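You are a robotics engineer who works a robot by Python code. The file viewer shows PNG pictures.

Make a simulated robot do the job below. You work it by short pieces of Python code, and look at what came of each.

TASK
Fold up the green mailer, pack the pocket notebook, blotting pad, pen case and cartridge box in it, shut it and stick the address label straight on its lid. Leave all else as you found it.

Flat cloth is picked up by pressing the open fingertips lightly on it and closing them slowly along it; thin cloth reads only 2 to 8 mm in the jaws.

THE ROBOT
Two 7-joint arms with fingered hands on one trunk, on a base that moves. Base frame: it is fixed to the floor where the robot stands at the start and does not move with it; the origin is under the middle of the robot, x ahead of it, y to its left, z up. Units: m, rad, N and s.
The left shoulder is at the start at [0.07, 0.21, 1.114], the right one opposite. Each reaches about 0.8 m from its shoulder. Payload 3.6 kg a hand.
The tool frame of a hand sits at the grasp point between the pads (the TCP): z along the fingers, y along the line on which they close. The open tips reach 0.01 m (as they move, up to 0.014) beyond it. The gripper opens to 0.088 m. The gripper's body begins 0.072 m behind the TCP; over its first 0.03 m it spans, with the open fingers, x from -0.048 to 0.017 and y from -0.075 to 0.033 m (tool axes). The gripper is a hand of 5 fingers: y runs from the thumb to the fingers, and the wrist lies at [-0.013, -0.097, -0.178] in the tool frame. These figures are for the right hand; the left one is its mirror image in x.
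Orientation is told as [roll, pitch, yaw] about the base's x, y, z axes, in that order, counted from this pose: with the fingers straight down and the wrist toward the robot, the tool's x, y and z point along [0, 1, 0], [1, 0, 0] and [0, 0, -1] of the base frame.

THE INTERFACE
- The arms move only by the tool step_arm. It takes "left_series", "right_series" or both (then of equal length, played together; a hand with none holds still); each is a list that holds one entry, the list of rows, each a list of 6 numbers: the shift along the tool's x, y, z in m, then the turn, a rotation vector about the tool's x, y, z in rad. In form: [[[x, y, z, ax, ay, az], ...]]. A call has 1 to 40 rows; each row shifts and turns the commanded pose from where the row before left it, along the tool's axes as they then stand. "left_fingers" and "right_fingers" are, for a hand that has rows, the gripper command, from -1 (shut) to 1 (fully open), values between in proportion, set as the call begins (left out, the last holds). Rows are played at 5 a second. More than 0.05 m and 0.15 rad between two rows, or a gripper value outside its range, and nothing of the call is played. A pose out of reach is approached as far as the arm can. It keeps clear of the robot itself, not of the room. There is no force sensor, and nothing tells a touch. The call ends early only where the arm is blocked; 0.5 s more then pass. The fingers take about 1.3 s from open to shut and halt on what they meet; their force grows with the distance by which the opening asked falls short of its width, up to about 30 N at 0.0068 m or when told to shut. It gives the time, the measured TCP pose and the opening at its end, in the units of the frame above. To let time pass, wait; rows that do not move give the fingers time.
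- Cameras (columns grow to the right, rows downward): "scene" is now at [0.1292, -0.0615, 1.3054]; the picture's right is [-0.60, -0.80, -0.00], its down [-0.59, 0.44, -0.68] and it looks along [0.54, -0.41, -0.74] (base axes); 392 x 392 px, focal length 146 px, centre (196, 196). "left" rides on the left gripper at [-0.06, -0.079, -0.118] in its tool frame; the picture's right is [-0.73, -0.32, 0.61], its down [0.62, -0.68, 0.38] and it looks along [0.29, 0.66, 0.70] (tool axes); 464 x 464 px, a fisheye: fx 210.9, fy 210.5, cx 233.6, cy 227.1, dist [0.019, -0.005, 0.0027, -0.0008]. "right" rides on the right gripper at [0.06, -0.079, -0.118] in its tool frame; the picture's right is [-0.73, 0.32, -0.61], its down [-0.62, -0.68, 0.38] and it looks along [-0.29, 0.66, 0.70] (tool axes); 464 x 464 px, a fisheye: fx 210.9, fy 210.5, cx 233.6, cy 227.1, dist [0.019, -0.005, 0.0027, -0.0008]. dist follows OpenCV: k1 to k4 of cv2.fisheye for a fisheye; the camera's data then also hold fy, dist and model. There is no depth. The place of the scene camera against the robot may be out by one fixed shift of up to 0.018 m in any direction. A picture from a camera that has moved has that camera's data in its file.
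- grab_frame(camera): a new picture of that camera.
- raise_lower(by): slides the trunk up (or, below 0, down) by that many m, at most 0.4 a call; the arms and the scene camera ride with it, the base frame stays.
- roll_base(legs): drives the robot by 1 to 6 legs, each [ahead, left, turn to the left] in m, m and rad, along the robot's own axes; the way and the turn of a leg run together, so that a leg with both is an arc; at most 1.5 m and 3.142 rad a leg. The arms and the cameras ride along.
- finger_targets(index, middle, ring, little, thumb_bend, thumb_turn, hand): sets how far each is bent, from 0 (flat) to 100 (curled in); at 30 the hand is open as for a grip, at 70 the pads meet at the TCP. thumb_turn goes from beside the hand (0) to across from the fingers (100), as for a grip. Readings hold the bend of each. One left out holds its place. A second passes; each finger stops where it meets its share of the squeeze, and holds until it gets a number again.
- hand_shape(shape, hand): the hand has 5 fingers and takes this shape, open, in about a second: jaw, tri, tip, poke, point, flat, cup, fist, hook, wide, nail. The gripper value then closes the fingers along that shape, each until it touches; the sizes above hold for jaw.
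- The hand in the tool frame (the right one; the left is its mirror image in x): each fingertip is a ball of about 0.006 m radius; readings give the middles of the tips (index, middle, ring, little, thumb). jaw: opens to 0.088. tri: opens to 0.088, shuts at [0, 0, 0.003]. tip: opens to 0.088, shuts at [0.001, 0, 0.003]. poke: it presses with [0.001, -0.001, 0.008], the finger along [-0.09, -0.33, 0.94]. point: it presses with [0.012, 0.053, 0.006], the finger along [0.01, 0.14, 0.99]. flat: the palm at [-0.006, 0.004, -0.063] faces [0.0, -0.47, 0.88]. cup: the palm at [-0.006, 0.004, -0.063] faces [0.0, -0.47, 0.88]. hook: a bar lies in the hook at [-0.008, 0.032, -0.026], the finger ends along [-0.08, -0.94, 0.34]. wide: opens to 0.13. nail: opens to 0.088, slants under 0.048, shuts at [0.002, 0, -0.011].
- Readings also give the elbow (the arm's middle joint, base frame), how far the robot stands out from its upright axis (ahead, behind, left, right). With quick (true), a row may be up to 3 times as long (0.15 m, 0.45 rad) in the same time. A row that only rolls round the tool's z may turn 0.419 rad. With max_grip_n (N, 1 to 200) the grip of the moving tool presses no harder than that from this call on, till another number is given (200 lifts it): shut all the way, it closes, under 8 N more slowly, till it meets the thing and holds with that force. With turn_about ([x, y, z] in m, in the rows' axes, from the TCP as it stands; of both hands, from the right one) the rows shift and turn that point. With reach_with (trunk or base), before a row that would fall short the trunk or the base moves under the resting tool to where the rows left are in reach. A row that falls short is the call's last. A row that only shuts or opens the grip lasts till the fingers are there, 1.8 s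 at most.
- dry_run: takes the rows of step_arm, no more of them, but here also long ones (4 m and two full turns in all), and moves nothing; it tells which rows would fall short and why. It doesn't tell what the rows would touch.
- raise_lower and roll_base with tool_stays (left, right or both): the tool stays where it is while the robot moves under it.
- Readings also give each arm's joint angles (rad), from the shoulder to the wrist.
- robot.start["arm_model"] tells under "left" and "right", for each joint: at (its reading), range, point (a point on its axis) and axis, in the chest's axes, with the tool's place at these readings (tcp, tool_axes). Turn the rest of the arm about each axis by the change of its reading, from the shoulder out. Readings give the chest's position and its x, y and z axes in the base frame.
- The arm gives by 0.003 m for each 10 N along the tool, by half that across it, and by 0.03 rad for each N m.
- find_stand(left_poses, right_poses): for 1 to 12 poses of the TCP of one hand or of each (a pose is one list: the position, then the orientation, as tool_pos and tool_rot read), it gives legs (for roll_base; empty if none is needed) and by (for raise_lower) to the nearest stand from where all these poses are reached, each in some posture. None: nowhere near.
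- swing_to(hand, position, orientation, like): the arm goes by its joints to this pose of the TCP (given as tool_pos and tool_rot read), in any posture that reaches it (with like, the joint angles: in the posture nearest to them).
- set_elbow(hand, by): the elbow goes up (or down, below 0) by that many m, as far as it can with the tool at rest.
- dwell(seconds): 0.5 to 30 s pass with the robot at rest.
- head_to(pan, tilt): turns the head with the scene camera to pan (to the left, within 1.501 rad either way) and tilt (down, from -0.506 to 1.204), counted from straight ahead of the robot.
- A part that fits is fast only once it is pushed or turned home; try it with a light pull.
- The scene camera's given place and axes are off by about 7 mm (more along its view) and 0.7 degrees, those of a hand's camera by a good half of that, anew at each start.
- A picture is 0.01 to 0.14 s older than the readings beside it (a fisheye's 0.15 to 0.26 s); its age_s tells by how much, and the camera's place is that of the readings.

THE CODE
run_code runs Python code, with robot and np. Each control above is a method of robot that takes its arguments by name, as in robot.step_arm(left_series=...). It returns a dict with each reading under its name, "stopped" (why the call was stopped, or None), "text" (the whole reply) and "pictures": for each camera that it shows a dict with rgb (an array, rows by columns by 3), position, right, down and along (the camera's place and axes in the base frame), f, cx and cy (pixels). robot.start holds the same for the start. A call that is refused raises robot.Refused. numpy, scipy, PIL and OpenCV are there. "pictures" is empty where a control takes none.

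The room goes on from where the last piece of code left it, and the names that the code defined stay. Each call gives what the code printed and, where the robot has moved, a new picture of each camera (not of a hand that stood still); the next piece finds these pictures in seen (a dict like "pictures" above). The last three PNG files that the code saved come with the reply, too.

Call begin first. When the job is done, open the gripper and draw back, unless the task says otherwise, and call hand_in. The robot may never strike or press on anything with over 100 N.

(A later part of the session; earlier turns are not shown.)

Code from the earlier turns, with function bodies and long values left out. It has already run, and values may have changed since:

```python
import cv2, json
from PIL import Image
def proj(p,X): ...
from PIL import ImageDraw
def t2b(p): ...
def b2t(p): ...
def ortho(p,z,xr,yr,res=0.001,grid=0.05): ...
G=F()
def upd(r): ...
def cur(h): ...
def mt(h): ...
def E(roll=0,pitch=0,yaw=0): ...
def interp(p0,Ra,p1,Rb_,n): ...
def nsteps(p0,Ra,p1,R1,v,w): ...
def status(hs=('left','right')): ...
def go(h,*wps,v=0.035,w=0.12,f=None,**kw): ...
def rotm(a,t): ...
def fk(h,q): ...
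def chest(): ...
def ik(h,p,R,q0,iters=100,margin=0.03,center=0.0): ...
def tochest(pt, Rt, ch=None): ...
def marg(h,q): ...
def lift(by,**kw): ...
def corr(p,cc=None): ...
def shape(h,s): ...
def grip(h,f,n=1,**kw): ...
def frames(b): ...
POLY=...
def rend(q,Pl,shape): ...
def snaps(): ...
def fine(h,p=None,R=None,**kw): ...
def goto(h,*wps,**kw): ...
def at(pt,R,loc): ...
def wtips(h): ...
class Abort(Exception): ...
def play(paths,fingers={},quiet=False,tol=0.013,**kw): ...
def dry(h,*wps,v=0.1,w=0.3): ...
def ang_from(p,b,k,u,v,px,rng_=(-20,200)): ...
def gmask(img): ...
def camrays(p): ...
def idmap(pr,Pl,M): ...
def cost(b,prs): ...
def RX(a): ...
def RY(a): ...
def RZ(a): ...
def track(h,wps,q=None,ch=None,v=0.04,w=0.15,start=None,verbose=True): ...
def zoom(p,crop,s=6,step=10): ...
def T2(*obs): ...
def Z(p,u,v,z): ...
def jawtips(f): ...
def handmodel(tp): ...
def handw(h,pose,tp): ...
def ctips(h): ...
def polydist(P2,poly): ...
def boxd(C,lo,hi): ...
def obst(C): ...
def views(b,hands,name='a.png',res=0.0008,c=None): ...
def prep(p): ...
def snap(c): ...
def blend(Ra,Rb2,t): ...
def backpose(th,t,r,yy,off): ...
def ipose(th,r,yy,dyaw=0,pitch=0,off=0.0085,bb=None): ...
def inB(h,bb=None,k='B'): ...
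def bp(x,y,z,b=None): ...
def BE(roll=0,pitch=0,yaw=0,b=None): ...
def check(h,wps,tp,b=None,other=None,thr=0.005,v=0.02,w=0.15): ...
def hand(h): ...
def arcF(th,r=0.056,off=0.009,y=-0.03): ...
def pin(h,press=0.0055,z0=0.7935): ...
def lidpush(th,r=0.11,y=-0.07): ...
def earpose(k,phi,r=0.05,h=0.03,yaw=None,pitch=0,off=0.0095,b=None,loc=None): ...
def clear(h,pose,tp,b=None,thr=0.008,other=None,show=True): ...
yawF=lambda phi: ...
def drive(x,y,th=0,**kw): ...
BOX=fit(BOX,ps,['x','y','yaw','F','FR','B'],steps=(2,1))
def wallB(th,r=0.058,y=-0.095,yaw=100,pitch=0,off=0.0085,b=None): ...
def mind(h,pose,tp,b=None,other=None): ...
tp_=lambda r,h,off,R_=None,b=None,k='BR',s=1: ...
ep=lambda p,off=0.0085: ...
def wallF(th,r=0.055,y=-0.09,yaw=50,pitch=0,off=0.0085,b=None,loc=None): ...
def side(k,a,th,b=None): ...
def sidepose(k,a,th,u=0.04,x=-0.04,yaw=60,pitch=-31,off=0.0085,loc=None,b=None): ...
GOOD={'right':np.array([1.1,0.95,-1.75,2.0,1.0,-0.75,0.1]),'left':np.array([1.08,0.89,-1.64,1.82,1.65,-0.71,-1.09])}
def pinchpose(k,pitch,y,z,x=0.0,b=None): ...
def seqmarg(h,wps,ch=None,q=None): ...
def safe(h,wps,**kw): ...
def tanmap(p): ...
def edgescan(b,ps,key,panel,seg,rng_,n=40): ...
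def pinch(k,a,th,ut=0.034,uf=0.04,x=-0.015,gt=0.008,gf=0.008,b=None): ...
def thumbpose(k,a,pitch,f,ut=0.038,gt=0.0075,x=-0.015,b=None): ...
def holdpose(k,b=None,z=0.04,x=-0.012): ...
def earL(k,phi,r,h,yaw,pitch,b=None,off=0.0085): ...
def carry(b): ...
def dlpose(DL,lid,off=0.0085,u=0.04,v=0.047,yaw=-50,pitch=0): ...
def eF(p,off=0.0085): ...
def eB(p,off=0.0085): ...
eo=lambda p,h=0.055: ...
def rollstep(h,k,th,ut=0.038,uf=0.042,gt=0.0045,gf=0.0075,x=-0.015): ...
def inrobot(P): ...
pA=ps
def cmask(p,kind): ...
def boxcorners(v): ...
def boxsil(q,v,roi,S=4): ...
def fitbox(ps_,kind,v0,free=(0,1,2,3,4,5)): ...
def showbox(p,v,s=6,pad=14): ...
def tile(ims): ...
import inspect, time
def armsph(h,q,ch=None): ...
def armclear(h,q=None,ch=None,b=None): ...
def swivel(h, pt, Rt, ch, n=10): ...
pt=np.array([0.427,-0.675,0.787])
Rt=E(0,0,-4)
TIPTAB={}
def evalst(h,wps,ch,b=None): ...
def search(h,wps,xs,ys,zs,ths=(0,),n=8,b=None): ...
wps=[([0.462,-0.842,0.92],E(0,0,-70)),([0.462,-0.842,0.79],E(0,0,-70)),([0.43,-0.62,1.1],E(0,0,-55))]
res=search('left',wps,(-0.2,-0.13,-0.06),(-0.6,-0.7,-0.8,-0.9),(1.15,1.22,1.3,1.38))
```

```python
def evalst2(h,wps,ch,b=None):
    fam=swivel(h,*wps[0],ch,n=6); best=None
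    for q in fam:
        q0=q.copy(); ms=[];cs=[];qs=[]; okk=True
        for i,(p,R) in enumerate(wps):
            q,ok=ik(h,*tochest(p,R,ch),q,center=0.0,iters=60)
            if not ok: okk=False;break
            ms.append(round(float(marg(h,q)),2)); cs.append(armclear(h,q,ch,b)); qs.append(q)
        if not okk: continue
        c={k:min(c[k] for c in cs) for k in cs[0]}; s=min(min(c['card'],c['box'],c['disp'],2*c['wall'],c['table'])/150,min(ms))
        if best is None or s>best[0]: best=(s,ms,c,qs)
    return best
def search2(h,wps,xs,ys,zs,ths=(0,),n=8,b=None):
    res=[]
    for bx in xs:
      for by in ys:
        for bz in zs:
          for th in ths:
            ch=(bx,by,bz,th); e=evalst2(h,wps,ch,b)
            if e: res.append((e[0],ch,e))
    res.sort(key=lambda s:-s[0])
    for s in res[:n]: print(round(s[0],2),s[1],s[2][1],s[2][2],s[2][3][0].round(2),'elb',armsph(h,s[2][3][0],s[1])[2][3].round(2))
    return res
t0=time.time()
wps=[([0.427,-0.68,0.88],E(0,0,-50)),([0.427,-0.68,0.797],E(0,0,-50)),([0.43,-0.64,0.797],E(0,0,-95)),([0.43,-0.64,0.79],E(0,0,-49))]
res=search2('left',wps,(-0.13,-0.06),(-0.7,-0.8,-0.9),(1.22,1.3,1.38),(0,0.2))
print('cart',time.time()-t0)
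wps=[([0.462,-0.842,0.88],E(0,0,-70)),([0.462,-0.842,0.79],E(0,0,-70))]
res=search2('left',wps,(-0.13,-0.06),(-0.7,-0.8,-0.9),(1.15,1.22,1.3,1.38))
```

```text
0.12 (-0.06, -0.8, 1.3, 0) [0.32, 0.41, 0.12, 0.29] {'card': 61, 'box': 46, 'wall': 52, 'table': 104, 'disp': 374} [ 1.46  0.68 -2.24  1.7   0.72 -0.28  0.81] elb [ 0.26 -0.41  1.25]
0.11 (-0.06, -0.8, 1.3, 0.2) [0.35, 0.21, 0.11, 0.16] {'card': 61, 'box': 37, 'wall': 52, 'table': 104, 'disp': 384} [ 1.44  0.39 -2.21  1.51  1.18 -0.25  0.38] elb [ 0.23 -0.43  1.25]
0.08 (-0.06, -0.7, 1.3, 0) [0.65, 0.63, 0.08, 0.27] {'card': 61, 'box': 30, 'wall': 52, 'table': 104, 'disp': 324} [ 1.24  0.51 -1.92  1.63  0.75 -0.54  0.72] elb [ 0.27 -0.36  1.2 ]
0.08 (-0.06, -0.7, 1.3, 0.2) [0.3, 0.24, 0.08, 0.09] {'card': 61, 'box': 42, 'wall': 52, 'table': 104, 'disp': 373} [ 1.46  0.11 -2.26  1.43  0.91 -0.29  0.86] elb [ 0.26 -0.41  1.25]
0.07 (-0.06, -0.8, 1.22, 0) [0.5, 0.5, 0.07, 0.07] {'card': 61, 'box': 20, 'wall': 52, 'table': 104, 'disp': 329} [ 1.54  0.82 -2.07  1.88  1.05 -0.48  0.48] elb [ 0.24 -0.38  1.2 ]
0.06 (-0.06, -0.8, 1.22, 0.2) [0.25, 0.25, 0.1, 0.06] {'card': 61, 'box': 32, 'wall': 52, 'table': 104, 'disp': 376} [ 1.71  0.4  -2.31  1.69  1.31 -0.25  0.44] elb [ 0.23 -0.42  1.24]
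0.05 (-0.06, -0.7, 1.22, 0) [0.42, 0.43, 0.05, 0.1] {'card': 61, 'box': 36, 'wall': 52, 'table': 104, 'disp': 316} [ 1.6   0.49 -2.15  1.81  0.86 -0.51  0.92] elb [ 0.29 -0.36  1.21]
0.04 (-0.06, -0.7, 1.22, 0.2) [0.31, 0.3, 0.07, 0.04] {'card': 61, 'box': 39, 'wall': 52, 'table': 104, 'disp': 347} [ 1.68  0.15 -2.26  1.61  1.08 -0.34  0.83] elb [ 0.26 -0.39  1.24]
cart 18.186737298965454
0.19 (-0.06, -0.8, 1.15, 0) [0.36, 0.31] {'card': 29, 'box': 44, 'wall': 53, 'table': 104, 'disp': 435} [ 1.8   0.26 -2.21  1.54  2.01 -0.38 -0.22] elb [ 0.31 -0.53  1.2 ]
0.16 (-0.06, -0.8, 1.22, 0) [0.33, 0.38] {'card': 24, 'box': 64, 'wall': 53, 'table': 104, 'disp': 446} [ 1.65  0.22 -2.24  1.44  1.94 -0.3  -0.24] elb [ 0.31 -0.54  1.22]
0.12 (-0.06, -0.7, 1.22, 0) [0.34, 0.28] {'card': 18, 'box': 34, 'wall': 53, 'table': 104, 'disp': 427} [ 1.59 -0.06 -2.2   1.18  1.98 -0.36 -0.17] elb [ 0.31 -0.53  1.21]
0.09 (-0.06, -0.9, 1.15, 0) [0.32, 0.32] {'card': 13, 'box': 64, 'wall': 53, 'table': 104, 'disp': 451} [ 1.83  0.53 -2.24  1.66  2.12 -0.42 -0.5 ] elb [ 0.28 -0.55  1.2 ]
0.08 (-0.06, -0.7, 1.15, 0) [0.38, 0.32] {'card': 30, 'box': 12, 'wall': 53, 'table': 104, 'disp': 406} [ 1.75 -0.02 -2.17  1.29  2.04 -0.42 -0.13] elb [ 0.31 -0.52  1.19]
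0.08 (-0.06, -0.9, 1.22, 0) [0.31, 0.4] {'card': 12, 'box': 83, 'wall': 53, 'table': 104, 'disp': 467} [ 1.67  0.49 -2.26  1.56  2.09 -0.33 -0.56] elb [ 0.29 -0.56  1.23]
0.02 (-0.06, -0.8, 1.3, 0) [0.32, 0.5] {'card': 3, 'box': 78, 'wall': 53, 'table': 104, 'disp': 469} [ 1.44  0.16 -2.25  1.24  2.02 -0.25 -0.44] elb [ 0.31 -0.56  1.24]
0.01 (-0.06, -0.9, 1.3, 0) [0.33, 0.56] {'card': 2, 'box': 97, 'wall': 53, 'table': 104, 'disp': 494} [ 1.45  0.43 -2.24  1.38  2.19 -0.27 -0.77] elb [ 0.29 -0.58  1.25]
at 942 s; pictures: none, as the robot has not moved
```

```python
p=snap('scene'); q_=corr(p); s=4
im=cv2.resize(p['rgb'],None,fx=s,fy=s,interpolation=cv2.INTER_CUBIC); im=np.clip(im.astype(float)*1.5,0,255).astype(np.uint8)
for h in ['left','right']:
    S,N,Wp=armsph(h,np.array(G.r[h+'_joint angles']))
    for c in S:
        P=t2b(c[:3]); d=P-np.array(q_['position']); D=np.linalg.norm(d); d/=D
        if d@np.array(q_['along'])<0.45: continue
        u=np.cross(d,[0,0,1]); u/=np.linalg.norm(u); v=np.cross(d,u); a=np.linspace(0,2*np.pi,30)
        ring=P+c[3]*(np.cos(a)[:,None]*u+np.sin(a)[:,None]*v)
        uv=(proj(q_,ring)+0.5)*s-0.5; cv2.polylines(im,[np.round(uv).astype(np.int32)],True,(0,255,255),1,cv2.LINE_AA)
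Image.fromarray(im[300:1000]).save('a.png')
for ch in [(-0.06,-0.75,1.3,0)]:
  for y in (-0.66,-0.61,-0.56):
    for yaw in (-5,-20,-35,-50,-65):
        e=evalst2('left',[([0.43,y,0.79],E(0,0,yaw))],ch)
        if e: print(y,yaw,round(e[0],2),e[1],e[2],e[3][0].round(2))
```

```text
-0.66 -5 0.2 [0.41] {'card': 30, 'box': 39, 'wall': 137, 'table': 104, 'disp': 369} [ 1.16  0.41 -2.16  1.51  0.26 -0.86  1.89]
-0.66 -20 0.26 [0.4] {'card': 50, 'box': 39, 'wall': 131, 'table': 104, 'disp': 364} [ 1.18  0.46 -2.17  1.5   0.2  -0.65  1.7 ]
-0.66 -35 0.27 [0.41] {'card': 72, 'box': 40, 'wall': 120, 'table': 104, 'disp': 358} [ 1.18  0.5  -2.15  1.46  0.23 -0.43  1.44]
-0.66 -50 0.31 [0.41] {'card': 93, 'box': 47, 'wall': 106, 'table': 104, 'disp': 360} [ 1.19  0.5  -2.16  1.38  0.52 -0.2   0.95]
-0.66 -65 0.37 [0.39] {'card': 108, 'box': 56, 'wall': 91, 'table': 104, 'disp': 366} [ 1.21  0.47 -2.18  1.28  2.06 -0.15 -0.77]
-0.61 -5 0.19 [0.41] {'card': 63, 'box': 28, 'wall': 137, 'table': 104, 'disp': 349} [ 1.16  0.54 -2.15  1.55  0.2  -0.8   1.86]
-0.61 -20 0.19 [0.41] {'card': 86, 'box': 28, 'wall': 131, 'table': 104, 'disp': 344} [ 1.17  0.59 -2.15  1.53  0.15 -0.58  1.67]
-0.61 -35 0.19 [0.44] {'card': 110, 'box': 29, 'wall': 120, 'table': 104, 'disp': 338} [ 1.16  0.62 -2.12  1.47  0.22 -0.35  1.36]
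-0.61 -50 0.26 [0.4] {'card': 132, 'box': 39, 'wall': 106, 'table': 104, 'disp': 337} [ 1.19  0.61 -2.16  1.39  0.68 -0.13  0.73]
-0.61 -65 0.32 [0.39] {'card': 147, 'box': 48, 'wall': 91, 'table': 104, 'disp': 337} [ 1.2   0.58 -2.17  1.28  2.44 -0.19 -1.22]
-0.56 -5 0.12 [0.42] {'card': 103, 'box': 18, 'wall': 137, 'table': 104, 'disp': 331} [ 1.16  0.67 -2.15  1.56  0.15 -0.71  1.83]
-0.56 -20 0.11 [0.44] {'card': 128, 'box': 16, 'wall': 131, 'table': 104, 'disp': 321} [ 1.15  0.71 -2.13  1.53  0.12 -0.49  1.62]
-0.56 -35 0.11 [0.48] {'card': 152, 'box': 17, 'wall': 120, 'table': 104, 'disp': 310} [ 1.14  0.74 -2.09  1.46  0.27 -0.26  1.23]
-0.56 -50 0.24 [0.34] {'card': 173, 'box': 36, 'wall': 106, 'table': 104, 'disp': 309} [ 1.23  0.69 -2.23  1.37  1.56 -0.03 -0.17]
-0.56 -65 0.24 [0.27] {'card': 187, 'box': 36, 'wall': 91, 'table': 104, 'disp': 302} [ 1.18  0.68 -2.13  1.25  2.59 -0.28 -1.45]
at 942 s; pictures: a.png
```

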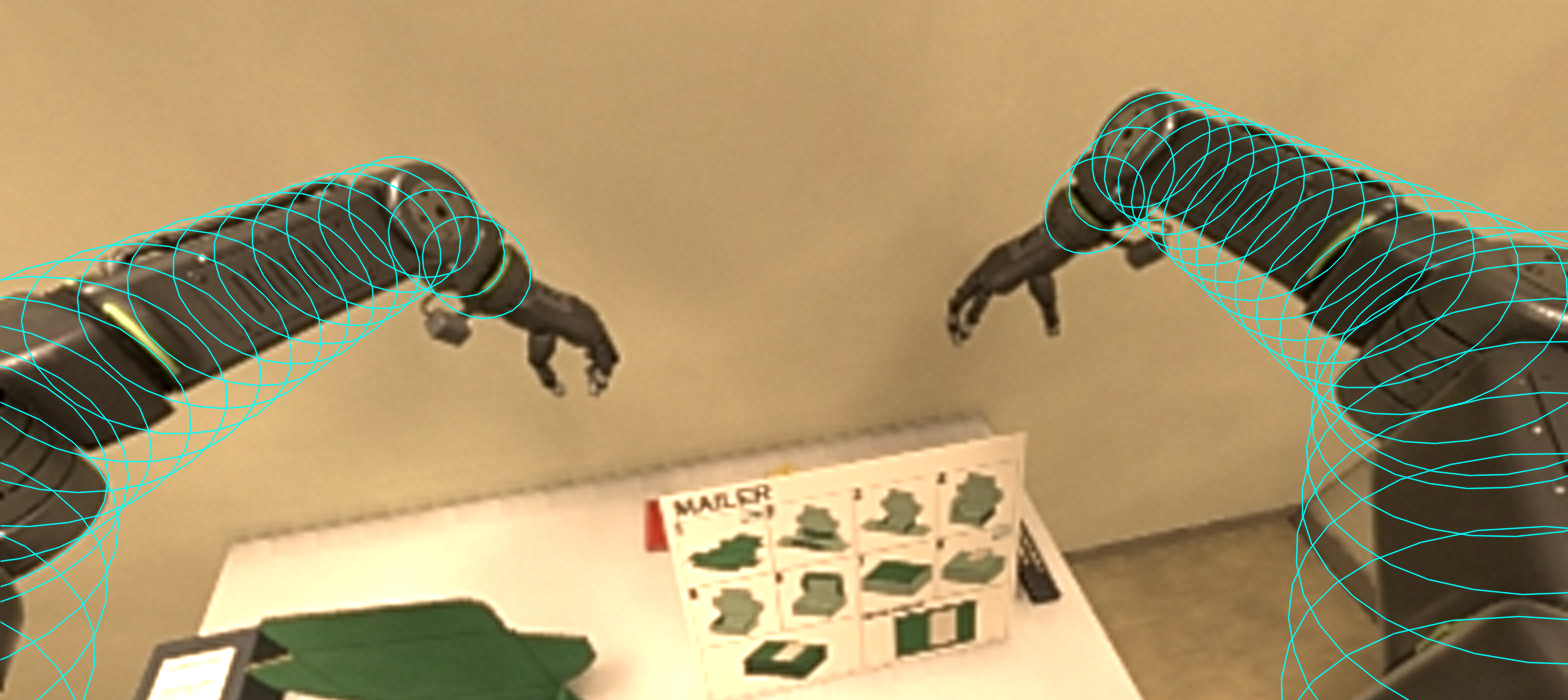

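```python
drive(-0.065,-0.72,0,tool_stays='both'); status()
print({h:armclear(h) for h in ('left','right')})
r_=lift(1.31-chest()[0][2],tool_stays='both'); status(); print(b2t(chest()[0]))
print({h:armclear(h) for h in ('left','right')})
```

```text
base [-0.0641 -0.7198  0.001 ] chest [-0.0626 -0.7221  1.3835] []
left t-pos [ 0.3959 -0.5981  1.1205] rpy [  0.1  10.1 -80.2] err mm [0. 0. 0.] rot err [0. 0. 0.] w 0.0239 q [1.503, 0.853, -1.712, 1.892, 1.658, -0.963, -0.428] elb [ 0.22 -0.3   1.36]
right t-pos [ 0.3784 -1.0614  1.1299] rpy [-0.1 10.  72. ] err mm [0. 0. 0.] rot err [0. 0. 0.] w 0.0821 q [1.377, 1.363, -1.538, 1.812, 1.862, -1.115, -0.915] elb [ 0.1  -1.22  1.36]
{'left': {'card': 221, 'box': 234, 'wall': 105, 'table': 443, 'disp': 466}, 'right': {'card': 195, 'box': 514, 'wall': 129, 'table': 454, 'disp': 914}}
left t-pos [ 0.3948 -0.5981  1.1198] rpy [  0.1  10.1 -80.2] err mm [0. 0. 0.] rot err [0. 0. 0.] w 0.0239 q [1.623, 0.871, -1.634, 1.92, 1.772, -1.098, -0.401] elb [ 0.22 -0.29  1.32]
right t-pos [ 0.3784 -1.0606  1.1301] rpy [-0.2 10.  72. ] err mm [0. 0. 0.] rot err [0. 0. 0.] w 0.0821 q [1.489, 1.375, -1.44, 1.829, 1.909, -1.299, -0.841] elb [ 0.09 -1.22  1.31]
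[-0.0625 -0.7221  1.3114]
{'left': {'card': 221, 'box': 191, 'wall': 105, 'table': 442, 'disp': 424}, 'right': {'card': 195, 'box': 471, 'wall': 128, 'table': 454, 'disp': 877}}
at 948 s; pictures: scene, right, left
```

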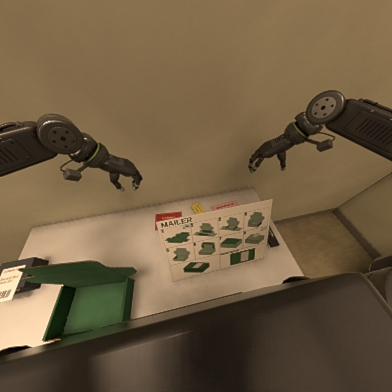

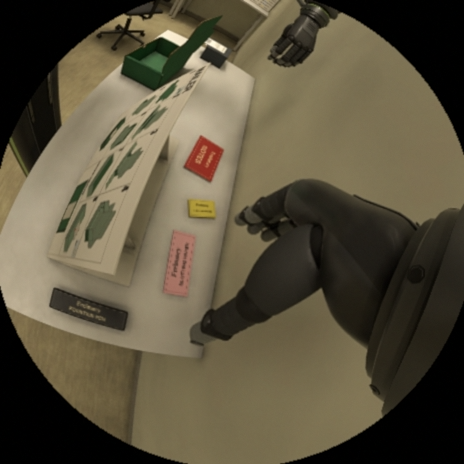

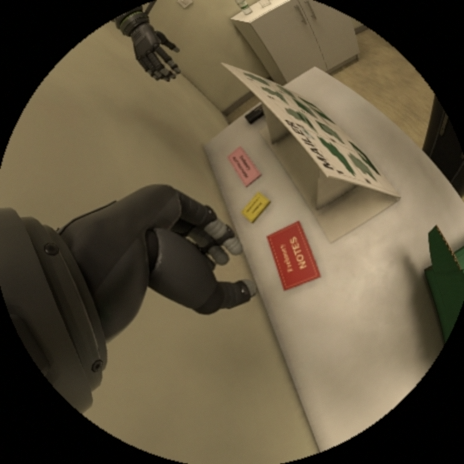

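```python
def sim(h,wps,tp,q=None,b=None,center=0.0,ch=None,start=None):
    q=np.array(G.r[h+'_joint angles'] if q is None else q); p,R=start or cur(h)
    for k,(a,A) in enumerate(wps):
        a=p if a is None else np.array(a,float); A=R if A is None else A; ok=True; cs=[];ms=[];hs=[]
        for pt,Rt in interp(p,R,a,A,nsteps(p,R,a,A,0.02,0.1)):
            q,o=ik(h,*tochest(pt,Rt,ch),q,center=center,iters=60); ok&=o; cs.append(armclear(h,q,ch,b)); ms.append(marg(h,q)); hs.append(mind(h,(pt,Rt),tp,b))
        p,R=a,A; hm={k_:min(c[k_] for c in hs) for k_ in hs[0]}
        print(k,'ok' if ok else 'FAIL',q.round(2),'marg %.2f'%min(ms),'arm',{k_:min(c[k_] for c in cs) for k_ in cs[0] if min(c[k_] for c in cs)<100},'hand',{k_:v for k_,v in hm.items() if v<40})
    return q
shape('left','wide'); grip('left',0.75,n=5)
WT=ctips('left')
wps=[([0.42,-0.62,0.99],E(0,0,-60)),([0.42,-0.62,0.92],E(0,0,-30)),([0.427,-0.62,0.85],E(0,0,-5)),([0.427,-0.675,0.82],E(0,0,-5)),([0.427,-0.675,0.79],E(0,0,-5))]
sim('left',wps,WT)
go('left',wps[0],v=0.02); print(armclear('left'))
r_=upd(robot.set_elbow(hand='left',by=0.06)); status(['left']); print(armclear('left'))
sim('left',wps[1:],WT)
```

```text
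0 ok [ 1.35  0.84 -1.75  1.86  1.3  -0.64  0.04] marg 0.38 arm {} hand {}
1 ok [ 1.06  0.77 -1.64  1.87  0.56 -0.82  0.93] marg 0.59 arm {'card': 75, 'box': 51} hand {'card': 16}
2 ok [ 0.84  0.61 -1.55  1.69  0.24 -1.04  1.37] marg 0.38 arm {'card': 35, 'box': -7} hand {'card': 14}
3 ok [ 0.8   0.42 -1.57  1.51  0.18 -1.05  1.41] marg 0.37 arm {'card': 9, 'box': -22} hand {'table': 38, 'card': 2, 'stand': -3}
4 ok [ 0.77  0.38 -1.58  1.4   0.14 -0.97  1.43] marg 0.41 arm {'card': 15, 'box': -35} hand {'table': 8, 'card': 9, 'stand': -14}
left t-pos [ 0.4216 -0.621   0.9892] rpy [ -0.1  -0.1 -60.1] err mm [ 1.6 -1.  -0.8] rot err [-0.1 -0.  -0.1] w 0.1141 q [1.365, 0.848, -1.756, 1.871, 1.316, -0.642, 0.028] elb [ 0.22 -0.3   1.25]
{'card': 126, 'box': 118, 'wall': 107, 'table': 304, 'disp': 364}
left t-pos [ 0.4221 -0.6208  0.9892] rpy [ -0.1  -0.2 -60.1] err mm [ 2.1 -0.8 -0.8] rot err [-0.2 -0.1 -0.1] w 0.1141 q [1.667, 0.752, -2.176, 1.861, 1.381, -0.386, 0.138] elb [ 0.24 -0.32  1.32]
{'card': 127, 'box': 150, 'wall': 106, 'table': 303, 'disp': 429}
0 ok [ 1.26  0.75 -1.9   1.87  0.53 -0.74  1.12] marg 0.40 arm {'card': 75, 'box': 73} hand {'card': 16}
1 ok [ 1.01  0.6  -1.78  1.69  0.28 -1.    1.54] marg 0.42 arm {'card': 35, 'box': 21} hand {'card': 14}
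2 ok [ 0.95  0.41 -1.78  1.51  0.24 -1.01  1.57] marg 0.40 arm {'card': 9, 'box': 9} hand {'table': 38, 'card': 2, 'stand': -3}
3 ok [ 0.9   0.37 -1.79  1.4   0.2  -0.94  1.6 ] marg 0.44 arm {'card': 15, 'box': -5} hand {'table': 8, 'card': 9, 'stand': -14}
at 954 s; pictures: scene, left
```

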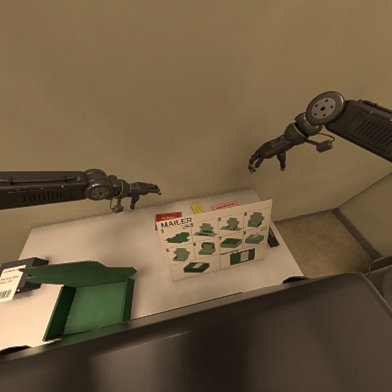

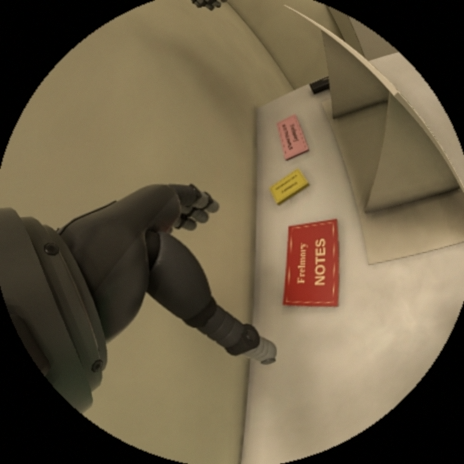

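```python
pB=snaps()
a=ortho(corr(pB[1]),0.789,(0.33,0.55),(-0.92,-0.56),res=0.0005,grid=0.02)
b_=ortho(corr(pB[2]),0.789,(0.33,0.55),(-0.92,-0.56),res=0.0005,grid=0.02)
Image.fromarray(np.hstack([np.array(a),np.array(b_)])).save('a.png')
im=cv2.resize(pB[1]['rgb'][90:330,250:400],None,fx=5,fy=5,interpolation=cv2.INTER_CUBIC); Image.fromarray(im).save('b.png')
```

```text
at 954 s; pictures: a.png, b.png
```

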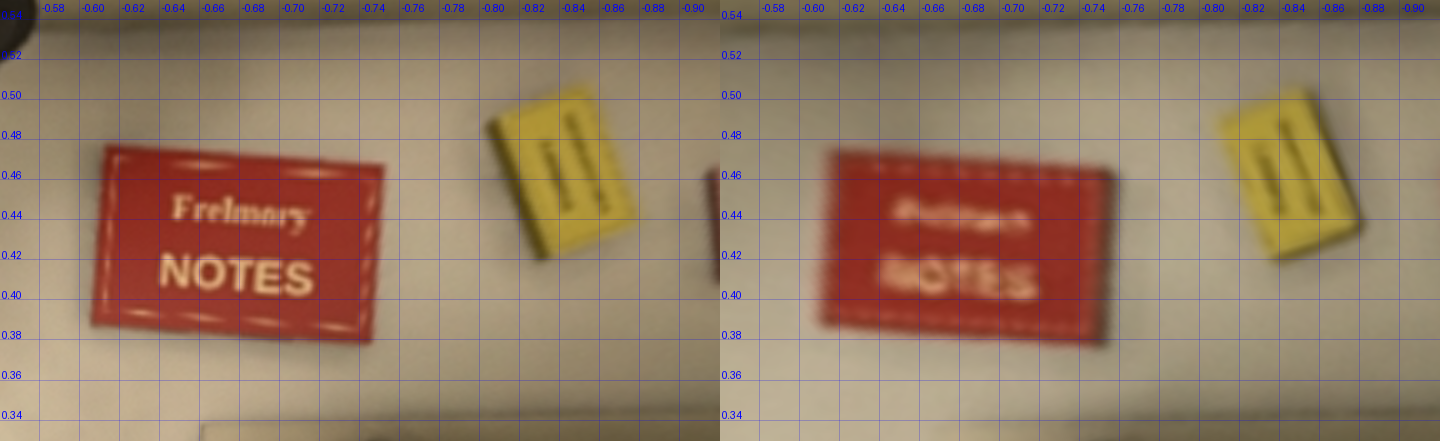

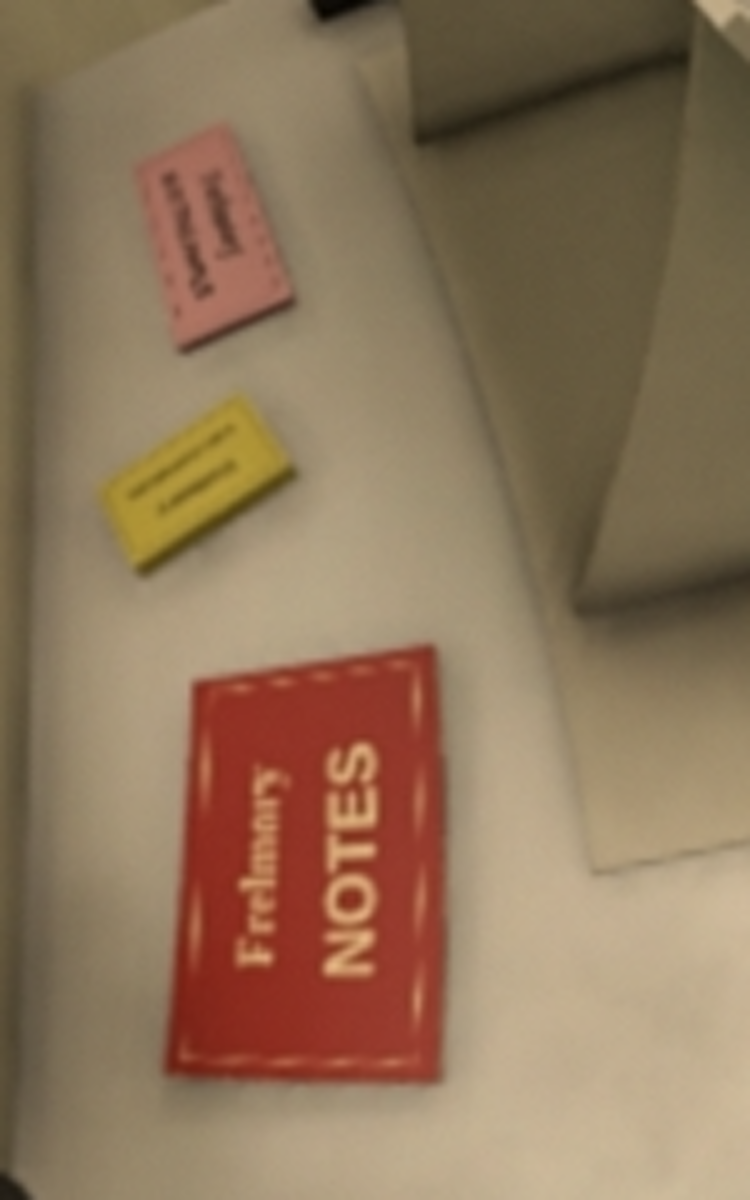

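```python
shape('left','jaw'); grip('left',0.0,n=6)
JT=ctips('left')
def elbow(h,by):
    upd(robot.set_elbow(hand=h,by=by)); status([h]); print(armclear(h))
wps=[([0.425,-0.672,0.90],E(0,0,-50)),([0.425,-0.672,0.82],E(0,0,-50))]
sim('left',wps,JT)
go('left',wps[0],v=0.02); print(armclear('left'))
elbow('left',0.04)
sim('left',wps[1:]+[([0.425,-0.672,0.797],E(0,0,-50)),([0.43,-0.635,0.797],E(0,0,-85))],JT)
```

```text
0 ok [ 1.3   0.58 -1.98  1.68  0.78 -0.49  0.71] marg 0.40 arm {'card': 66, 'box': 88} hand {'card': 16}
1 ok [ 1.12  0.48 -1.98  1.43  0.67 -0.36  0.71] marg 0.59 arm {'card': 65, 'box': 45} hand {'table': 29, 'card': 25}
left t-pos [ 0.4271 -0.6694  0.9002] rpy [  0.1   0.2 -50. ] err mm [2.1 2.6 0.2] rot err [0.2 0.  0. ] w 0.0436 q [1.283, 0.592, -1.957, 1.676, 0.791, -0.494, 0.674] elb [ 0.26 -0.36  1.23]
{'card': 69, 'box': 86, 'wall': 110, 'table': 213, 'disp': 366}
left t-pos [ 0.4266 -0.6715  0.8976] rpy [  0.1   0.1 -50. ] err mm [ 1.6  0.5 -2.4] rot err [ 0.1 -0.1  0. ] w 0.0436 q [1.491, 0.494, -2.246, 1.688, 0.627, -0.363, 1.052] elb [ 0.28 -0.39  1.27]
{'card': 68, 'box': 108, 'wall': 111, 'table': 213, 'disp': 415}
0 ok [ 1.25  0.43 -2.18  1.44  0.49 -0.29  1.06] marg 0.34 arm {'card': 65, 'box': 65} hand {'table': 29, 'card': 25}
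1 ok [ 1.19  0.4  -2.17  1.36  0.46 -0.25  1.06] marg 0.39 arm {'card': 78, 'box': 52} hand {'table': 6}
2 ok [ 1.33  0.26 -2.54  1.07  0.22  0.43  1.09] marg 0.03 arm {'card': 90, 'box': 62, 'wall': 68} hand {'table': 6}
at 960 s; pictures: scene, left
```

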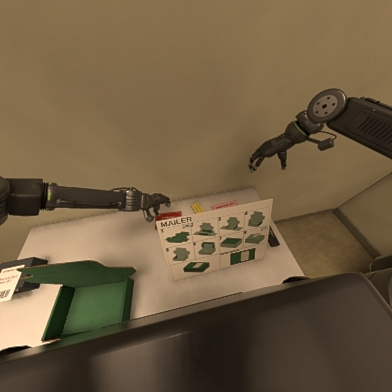

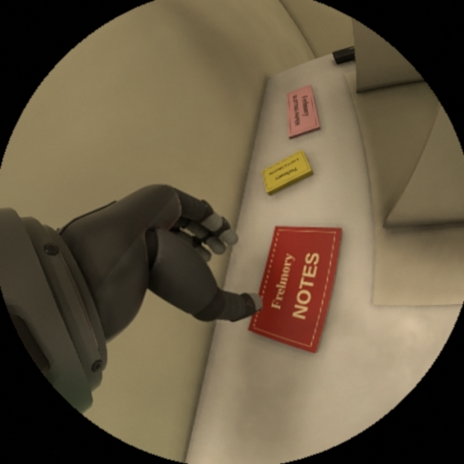

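```python
wps=[([0.427,-0.665,0.83],E(0,0,-50)),([0.427,-0.665,0.815],E(0,0,-32)),([0.427,-0.665,0.797],E(0,0,-32)),([0.437,-0.61,0.797],E(0,0,-55)),([0.437,-0.61,0.83],E(0,0,-55)),([0.432,-0.625,0.83],E(0,0,-27)),([0.432,-0.625,0.79],E(0,0,-27))]
sim('left',wps,JT)
```

```text
0 ok [ 1.29  0.45 -2.2   1.48  0.51 -0.29  1.05] marg 0.33 arm {'card': 66, 'box': 71} hand {'table': 39, 'card': 25}
1 ok [ 1.09  0.48 -1.96  1.5   0.34 -0.58  1.26] marg 0.44 arm {'card': 55, 'box': 33} hand {'table': 24, 'stand': 37}
2 ok [ 1.05  0.46 -1.96  1.43  0.31 -0.55  1.27] marg 0.61 arm {'card': 61, 'box': 23} hand {'table': 6, 'stand': 36}
3 ok [ 1.28  0.46 -2.32  1.3   0.48 -0.02  1.02] marg 0.24 arm {'card': 77, 'box': 30, 'wall': 94} hand {'table': 6}
4 ok [ 1.38  0.5  -2.37  1.43  0.51 -0.06  1.04] marg 0.20 arm {'box': 73, 'wall': 94} hand {'table': 23}
5 ok [ 1.12  0.59 -1.95  1.58  0.34 -0.62  1.29] marg 0.30 arm {'card': 74, 'box': 34} hand {'table': 39}
6 ok [ 1.03  0.54 -1.93  1.43  0.27 -0.54  1.32] marg 0.62 arm {'card': 80, 'box': 13} hand {'table': -1}
at 960 s; pictures: none, as the robot has not moved
```

```python
go('left',wps[0],wps[1],v=0.015,w=0.08); print(armclear('left'))
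elbow('left',0.03)
fine('left')
for z in (0.806,0.802,0.799,0.796):
    go('left',([0.427,-0.665,z],E(0,0,-32)),v=0.004,quiet=True); print(z,mt('left')[0].round(4),wtips('left')[:,2].round(4))
print(armclear('left'))
```

```text
left t-pos [ 0.428  -0.6667  0.8138] rpy [  0.    0.3 -31.9] err mm [ 1.  -1.7 -1.2] rot err [0.2 0.2 0.1] w 0.0436 q [1.096, 0.478, -1.969, 1.491, 0.346, -0.581, 1.262] elb [ 0.25 -0.39  1.17]
{'card': 55, 'box': 34, 'wall': 125, 'table': 129, 'disp': 339}
left t-pos [ 0.4283 -0.6668  0.8138] rpy [  0.1   0.2 -31.9] err mm [ 1.3 -1.8 -1.2] rot err [0.2 0.1 0.1] w 0.0436 q [1.208, 0.424, -2.15, 1.489, 0.281, -0.543, 1.484] elb [ 0.27 -0.4   1.2 ]
{'card': 56, 'box': 53, 'wall': 125, 'table': 129, 'disp': 365}
0.806 [ 0.4268 -0.6653  0.8056] [0.8019 0.8024 0.8049 0.8154 0.8025]
0.802 [ 0.4254 -0.6649  0.8022] [0.7985 0.799  0.8015 0.8121 0.7991]
0.799 [ 0.4262 -0.6632  0.8007] [0.797  0.7975 0.8    0.8106 0.7976]
0.796 [ 0.4251 -0.6642  0.7991] [0.7965 0.796  0.7985 0.8091 0.7969]
{'card': 61, 'box': 43, 'wall': 127, 'table': 113, 'disp': 358}
at 967 s; pictures: scene, left
```

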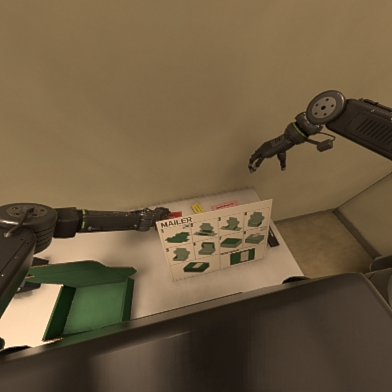

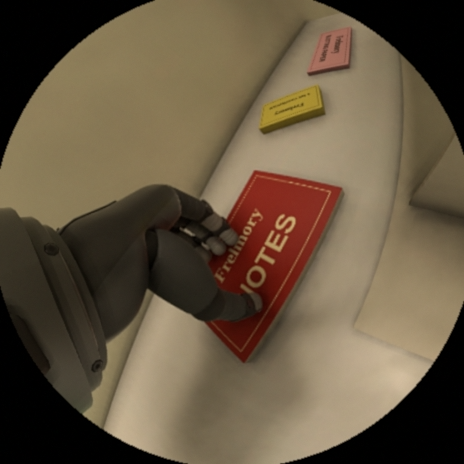

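```python
go('left',([0.437,-0.61,0.7965],E(0,0,-55)),v=0.006,w=0.05); print(armclear('left'))
go('left',([0.437,-0.61,0.85],E(0,0,-55)),v=0.015); print(armclear('left'))
pB=snaps()
a=ortho(corr(pB[1]),0.792,(0.33,0.55),(-0.82,-0.50),res=0.0005,grid=0.02)
b_=ortho(corr(pB[2]),0.792,(0.33,0.55),(-0.82,-0.50),res=0.0005,grid=0.02)
Image.fromarray(np.hstack([np.array(a),np.array(b_)])).save('a.png')
```

```text
left t-pos [ 0.4345 -0.611   0.7987] rpy [ -0.1  -0.7 -55.4] err mm [-2.5 -1.   2.2] rot err [-0.7 -0.3 -0.4] w 0.0448 q [1.265, 0.478, -2.309, 1.311, 0.169, -0.016, 1.314] elb [ 0.27 -0.39  1.21]
{'card': 140, 'box': 62, 'wall': 97, 'table': 112, 'disp': 344}
left t-pos [ 0.4338 -0.606   0.8514] rpy [  0.   -0.5 -55.2] err mm [-3.2  4.   1.4] rot err [-0.4 -0.3 -0.2] w 0.0438 q [1.461, 0.524, -2.412, 1.515, 0.23, -0.07, 1.342] elb [ 0.27 -0.37  1.26]
{'card': 133, 'box': 92, 'wall': 98, 'table': 164, 'disp': 367}
at 971 s; pictures: scene, left, a.png
```

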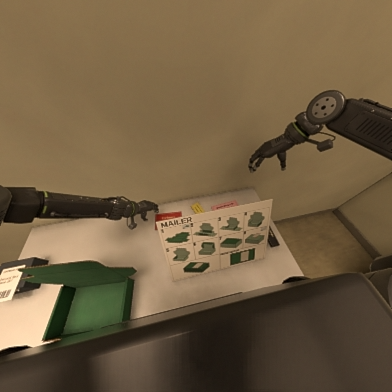

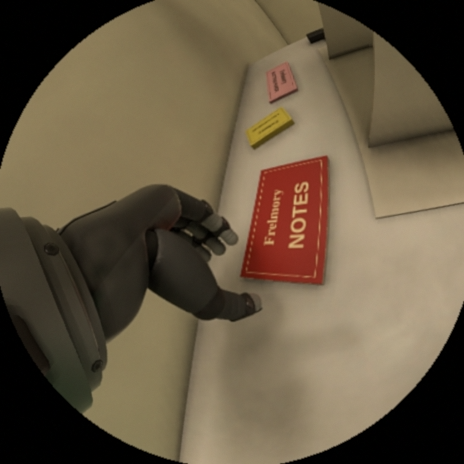

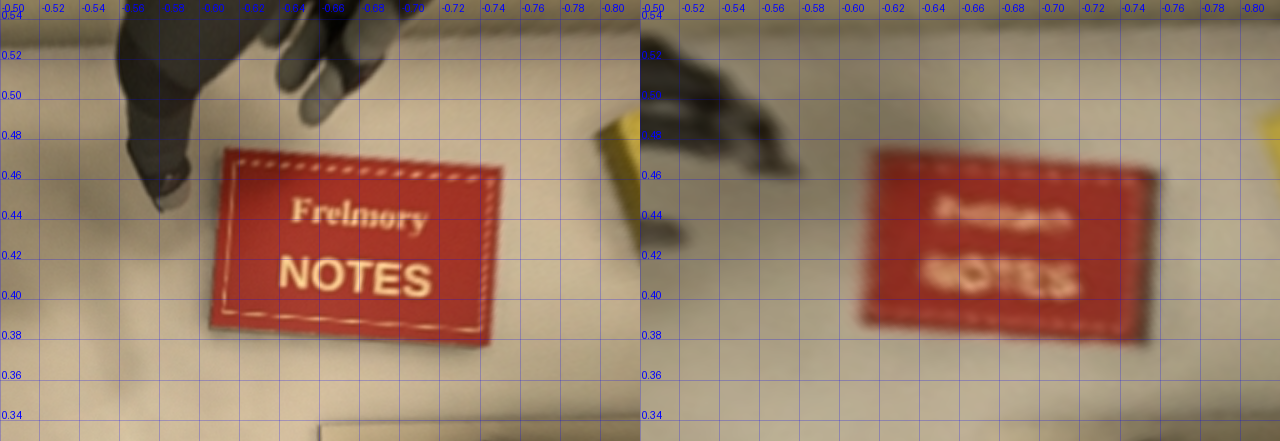

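```python
def orthoY(p,y,xr,zr,res=0.001,grid=0.02):
    xs=np.arange(xr[1],xr[0],-res); zs=np.arange(zr[1],zr[0],-res); X,Zz=np.meshgrid(xs,zs)
    uv=proj(p,t2b(np.stack([X.ravel(),np.full(X.size,y),Zz.ravel()],1))).astype(np.float32).reshape(X.shape+(2,))
    im=Image.fromarray(np.clip(cv2.remap(p['rgb'],uv[...,0],uv[...,1],cv2.INTER_CUBIC)*1.4,0,255).astype(np.uint8)); d=ImageDraw.Draw(im,'RGBA')
    for x in np.arange(np.ceil(xr[0]/grid)*grid,xr[1],grid):
        u=(xr[1]-x)/res; d.line([(u,0),(u,im.height)],fill=(0,0,255,60)); d.text((u+2,2),'%.2f'%x,fill=(0,0,255,255))
    for z in np.arange(np.ceil(zr[0]/grid)*grid,zr[1],grid):
        v=(zr[1]-z)/res; d.line([(0,v),(im.width,v)],fill=(0,0,255,60)); d.text((2,v-11),'%.2f'%z,fill=(0,0,255,255))
    return np.array(im)
Image.fromarray(np.hstack([orthoY(corr(pA[1]),-0.745,(0.12,0.40),(0.76,1.08),res=0.0005),orthoY(corr(pB[1]),-0.745,(0.12,0.40),(0.76,1.08),res=0.0005),orthoY(corr(pA[1]),-0.664,(0.12,0.40),(0.76,1.08),res=0.0005)])).save('a.png')
```

```text
at 971 s; pictures: a.png
```

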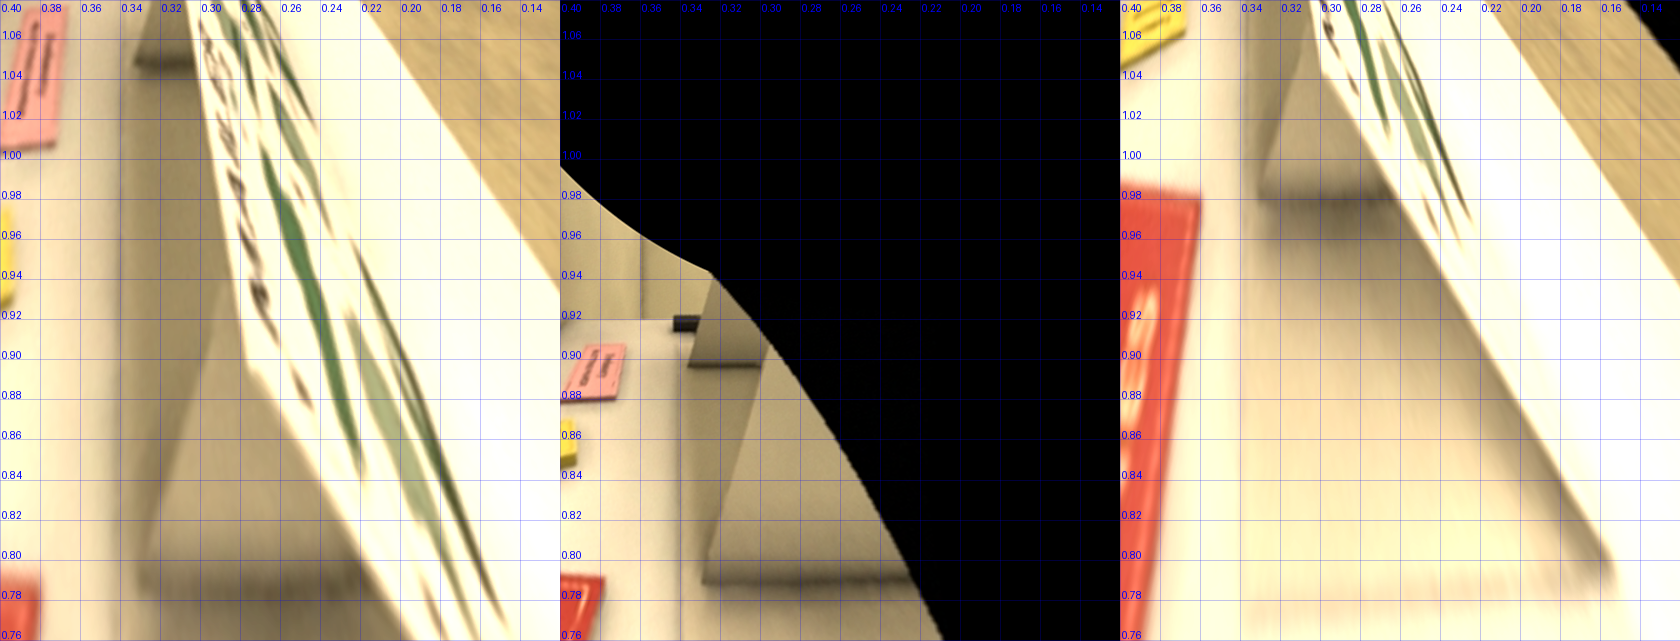

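```python
_obst0=obst if '_obst0' not in globals() else _obst0
def obst(C):
    o=_obst0(C)
    d2=polydist(C[:,[0,2]],[(0.15,0.78),(0.336,0.78),(0.272,1.0)])
    dy=np.minimum(np.maximum(np.abs(C[:,1]+0.748)-0.01,0),np.maximum(np.abs(C[:,1]+1.0)-0.015,0))
    o['stand']=np.minimum(np.hypot(d2,dy),boxd(C,[0.145,-1.09,0.78],[0.346,-0.659,0.787]))
    return o
ch=tuple(b2t(chest()[0]))+(0,)
for y in (-0.677,-0.668):
  for yaw in (-4,-10,-16,-22):
    for z in (0.82,0.788):
        po=([0.427,y,z],E(0,0,yaw)); e=evalst2('left',[po],ch); m=mind('left',(np.array(po[0]),po[1]),WT)
        print(y,yaw,z,e[1],{k:e[2][k] for k in('card','box')},{k:m[k] for k in ('card','stand')},e[3][0].round(2))
```

```text
-0.677 -4 0.82 [0.4] {'card': 7, 'box': 59} {'card': 1, 'stand': 27} [ 1.21  0.3  -2.17  1.52  0.36 -0.95  1.91]
-0.677 -4 0.788 [0.49] {'card': 18, 'box': 25} {'card': 17, 'stand': 13} [ 1.05  0.31 -2.02  1.4   0.27 -0.92  1.8 ]
-0.677 -10 0.82 [0.39] {'card': 14, 'box': 59} {'card': 7, 'stand': 24} [ 1.22  0.32 -2.18  1.53  0.33 -0.87  1.84]
-0.677 -10 0.788 [0.4] {'card': 25, 'box': 41} {'card': 21, 'stand': 13} [ 1.14  0.29 -2.17  1.41  0.27 -0.82  1.85]
-0.677 -16 0.82 [0.38] {'card': 22, 'box': 59} {'card': 14, 'stand': 24} [ 1.23  0.34 -2.19  1.53  0.3  -0.79  1.77]
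-0.677 -16 0.788 [0.39] {'card': 33, 'box': 42} {'card': 28, 'stand': 15} [ 1.14  0.31 -2.18  1.41  0.25 -0.74  1.78]
-0.677 -22 0.82 [0.49] {'card': 31, 'box': 47} {'card': 23, 'stand': 28} [ 1.16  0.41 -2.07  1.52  0.29 -0.73  1.57]
-0.677 -22 0.788 [0.39] {'card': 41, 'box': 42} {'card': 37, 'stand': 17} [ 1.15  0.33 -2.18  1.4   0.23 -0.66  1.71]
-0.668 -4 0.82 [0.4] {'card': 12, 'box': 57} {'card': 4, 'stand': 29} [ 1.21  0.33 -2.17  1.54  0.34 -0.94  1.91]
-0.668 -4 0.788 [0.41] {'card': 23, 'box': 39} {'card': 18, 'stand': 13} [ 1.13  0.3  -2.16  1.41  0.29 -0.89  1.91]
-0.668 -10 0.82 [0.52] {'card': 20, 'box': 42} {'card': 11, 'stand': 27} [ 1.14  0.4  -2.05  1.54  0.29 -0.89  1.72]
-0.668 -10 0.788 [0.4] {'card': 30, 'box': 39} {'card': 25, 'stand': 13} [ 1.14  0.32 -2.16  1.42  0.26 -0.81  1.85]
-0.668 -16 0.82 [0.38] {'card': 28, 'box': 56} {'card': 19, 'stand': 29} [ 1.23  0.37 -2.19  1.54  0.29 -0.78  1.77]
-0.668 -16 0.788 [0.39] {'card': 38, 'box': 40} {'card': 32, 'stand': 16} [ 1.14  0.34 -2.17  1.42  0.24 -0.73  1.78]
-0.668 -22 0.82 [0.38] {'card': 36, 'box': 57} {'card': 29, 'stand': 35} [ 1.24  0.39 -2.19  1.54  0.27 -0.7   1.69]
-0.668 -22 0.788 [0.39] {'card': 47, 'box': 40} {'card': 41, 'stand': 21} [ 1.15  0.35 -2.18  1.41  0.22 -0.65  1.71]
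at 971 s; pictures: none, as the robot has not moved
```

```python
shape('left','wide'); grip('left',0.75,n=5); WT=ctips('left')
RN=E(0,0,-14)
wps=[([0.433,-0.60,0.84],E(0,0,-30)),([0.432,-0.61,0.81],RN)]
sim('left',wps,WT)
go('left',*wps,v=0.015,w=0.08); print(armclear('left'))
elbow('left',0.04)
sim('left',[([0.4272,-0.674,0.803],RN),([0.4272,-0.674,0.7885],RN)],WT)
```

```text
0 ok [ 1.32  0.59 -2.22  1.61  0.26 -0.49  1.51] marg 0.18 arm {'card': 99, 'box': 61} hand {'wall': 35}
1 ok [ 1.16  0.53 -2.1   1.55  0.23 -0.72  1.69] marg 0.39 arm {'card': 71, 'box': 36} hand {'table': 27, 'wall': 37}
left t-pos [ 0.4317 -0.6095  0.8089] rpy [ -0.3   0.1 -13.9] err mm [-0.3  0.5 -1.1] rot err [-0.3  0.1  0.1] w 0.1135 q [1.168, 0.532, -2.117, 1.541, 0.215, -0.705, 1.71] elb [ 0.25 -0.38  1.19]
{'card': 76, 'box': 35, 'wall': 132, 'table': 122, 'disp': 342}
left t-pos [ 0.4315 -0.6093  0.809 ] rpy [ -0.3  -0.1 -13.9] err mm [-0.5  0.7 -1. ] rot err [-0.3  0.   0.1] w 0.1135 q [1.36, 0.391, -2.438, 1.552, 0.162, -0.667, 2.07] elb [ 0.28 -0.41  1.23]
{'card': 75, 'box': 61, 'wall': 132, 'table': 124, 'disp': 383}
0 ok [ 1.32  0.21 -2.41  1.47  0.29 -0.74  2.05] marg 0.13 arm {'card': 25, 'box': 65} hand {'table': 20, 'card': 20, 'stand': 21, 'wall': 39}
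1 ok [ 1.28  0.2  -2.41  1.41  0.27 -0.72  2.06] marg 0.15 arm {'card': 29, 'box': 66} hand {'table': 5, 'card': 27, 'stand': 15}
at 977 s; pictures: scene, left
```

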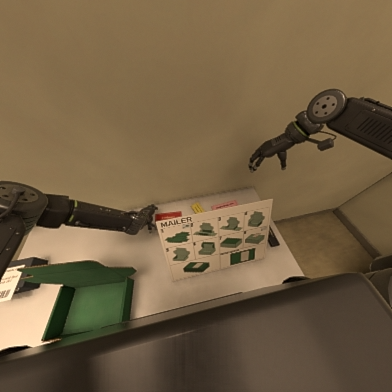

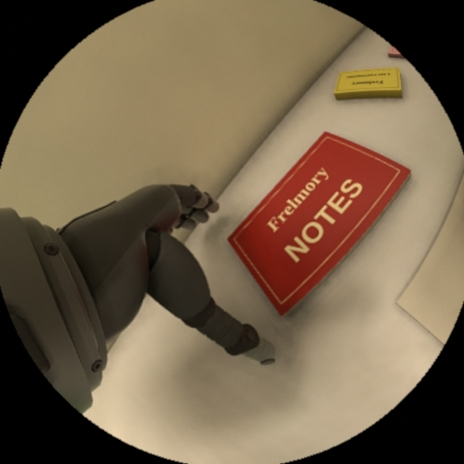

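```python
go('left',([0.4272,-0.674,0.803],RN),v=0.01); print(armclear('left'))
go('left',([0.4272,-0.674,0.7885],RN),v=0.005,quiet=True); fine('left'); status(['left']); print(armclear('left')); print(wtips('left').round(4))
```

```text
left t-pos [ 0.4258 -0.6748  0.8035] rpy [ -0.2   0.1 -13.9] err mm [-1.4 -0.8  0.5] rot err [-0.2  0.2  0.1] w 0.1135 q [1.21, 0.318, -2.224, 1.475, 0.267, -0.775, 1.854] elb [ 0.28 -0.44  1.19]
{'card': 28, 'box': 52, 'wall': 138, 'table': 117, 'disp': 382}
left t-pos [ 0.4261 -0.6755  0.7881] rpy [  0.2   0.2 -14. ] err mm [-1.1 -1.5 -0.4] rot err [0.2 0.1 0. ] w 0.1135 q [1.141, 0.316, -2.162, 1.417, 0.251, -0.77, 1.794] elb [ 0.27 -0.44  1.17]
{'card': 29, 'box': 38, 'wall': 140, 'table': 104, 'disp': 370}
[[ 0.4843 -0.6954  0.794 ]
 [ 0.4891 -0.6822  0.7913]
 [ 0.4939 -0.669   0.7955]
 [ 0.4921 -0.6545  0.8125]
 [ 0.3654 -0.6609  0.794 ]]
at 981 s; pictures: scene, left
```

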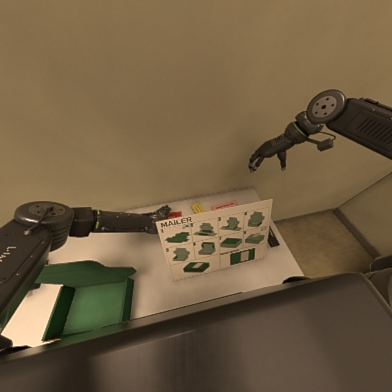

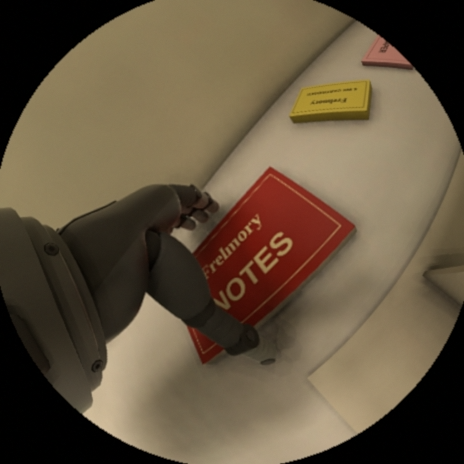

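```python
grip('left',0.55,n=4,max_grip_n=16); print(G.r['left_grip_width'],wtips('left').round(4).tolist()); status(['left'])
grip('left',-0.2,n=7,max_grip_n=16); print(G.r['left_grip_width'],wtips('left').round(4).tolist()); status(['left']); print(G.r['left_bend'])
```

```text
0.1001 [[0.4789, -0.6939, 0.7895], [0.4829, -0.6805, 0.7884], [0.4876, -0.667, 0.7913], [0.4869, -0.654, 0.809], [0.3707, -0.6618, 0.7902]]
left t-pos [ 0.4261 -0.6755  0.7881] rpy [  0.3   0.2 -14. ] err mm [-1.1 -1.5 -0.4] rot err [0.3 0.1 0. ] w 0.1001 q [1.141, 0.314, -2.162, 1.415, 0.251, -0.771, 1.794] elb [ 0.27 -0.44  1.17]
0.0859 [[0.4727, -0.6925, 0.788], [0.4744, -0.6787, 0.7862], [0.4761, -0.6649, 0.7905], [0.4775, -0.6515, 0.8045], [0.3775, -0.6641, 0.7898]]
left t-pos [ 0.426  -0.676   0.7902] rpy [  0.2   0.1 -13.9] err mm [-1.2 -2.   1.7] rot err [0.2 0.1 0.1] w 0.0859 q [1.145, 0.316, -2.162, 1.421, 0.257, -0.773, 1.792] elb [ 0.27 -0.44  1.17]
[30.0, 32.0, 34.0, 35.0, 32.0, 97.0]
at 985 s; pictures: scene, left
```

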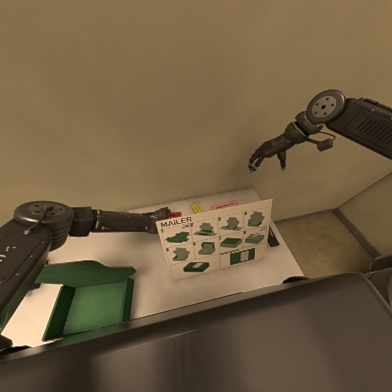

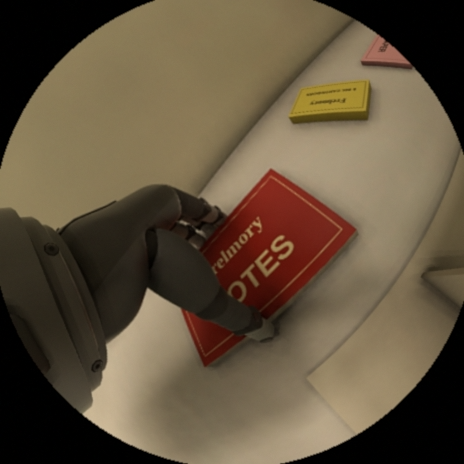

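```python
p0=snap('left')
go('left',([0.4272,-0.672,0.804],RN),v=0.004); print(wtips('left').round(4).tolist())
p1=snap('left'); p2=snap('right')
Image.fromarray(np.hstack([cv2.resize(p0['rgb'][140:400,150:400],None,fx=2.5,fy=2.5,interpolation=cv2.INTER_CUBIC),cv2.resize(p1['rgb'][140:400,150:400],None,fx=2.5,fy=2.5,interpolation=cv2.INTER_CUBIC),cv2.resize(p2['rgb'][110:214,160:260],(625,650),interpolation=cv2.INTER_CUBIC)])).save('a.png')
```

```text
left t-pos [ 0.4278 -0.674   0.8053] rpy [  0.3   0.1 -14. ] err mm [ 0.6 -2.   1.3] rot err [ 0.3  0.  -0. ] w 0.086 q [1.178, 0.342, -2.154, 1.484, 0.278, -0.801, 1.773] elb [ 0.27 -0.43  1.18]
[[0.4744, -0.6906, 0.8031], [0.4769, -0.6775, 0.8018], [0.4779, -0.6629, 0.8056], [0.4794, -0.6495, 0.8197], [0.3799, -0.6612, 0.8052]]
at 986 s; pictures: scene, left, a.png
```

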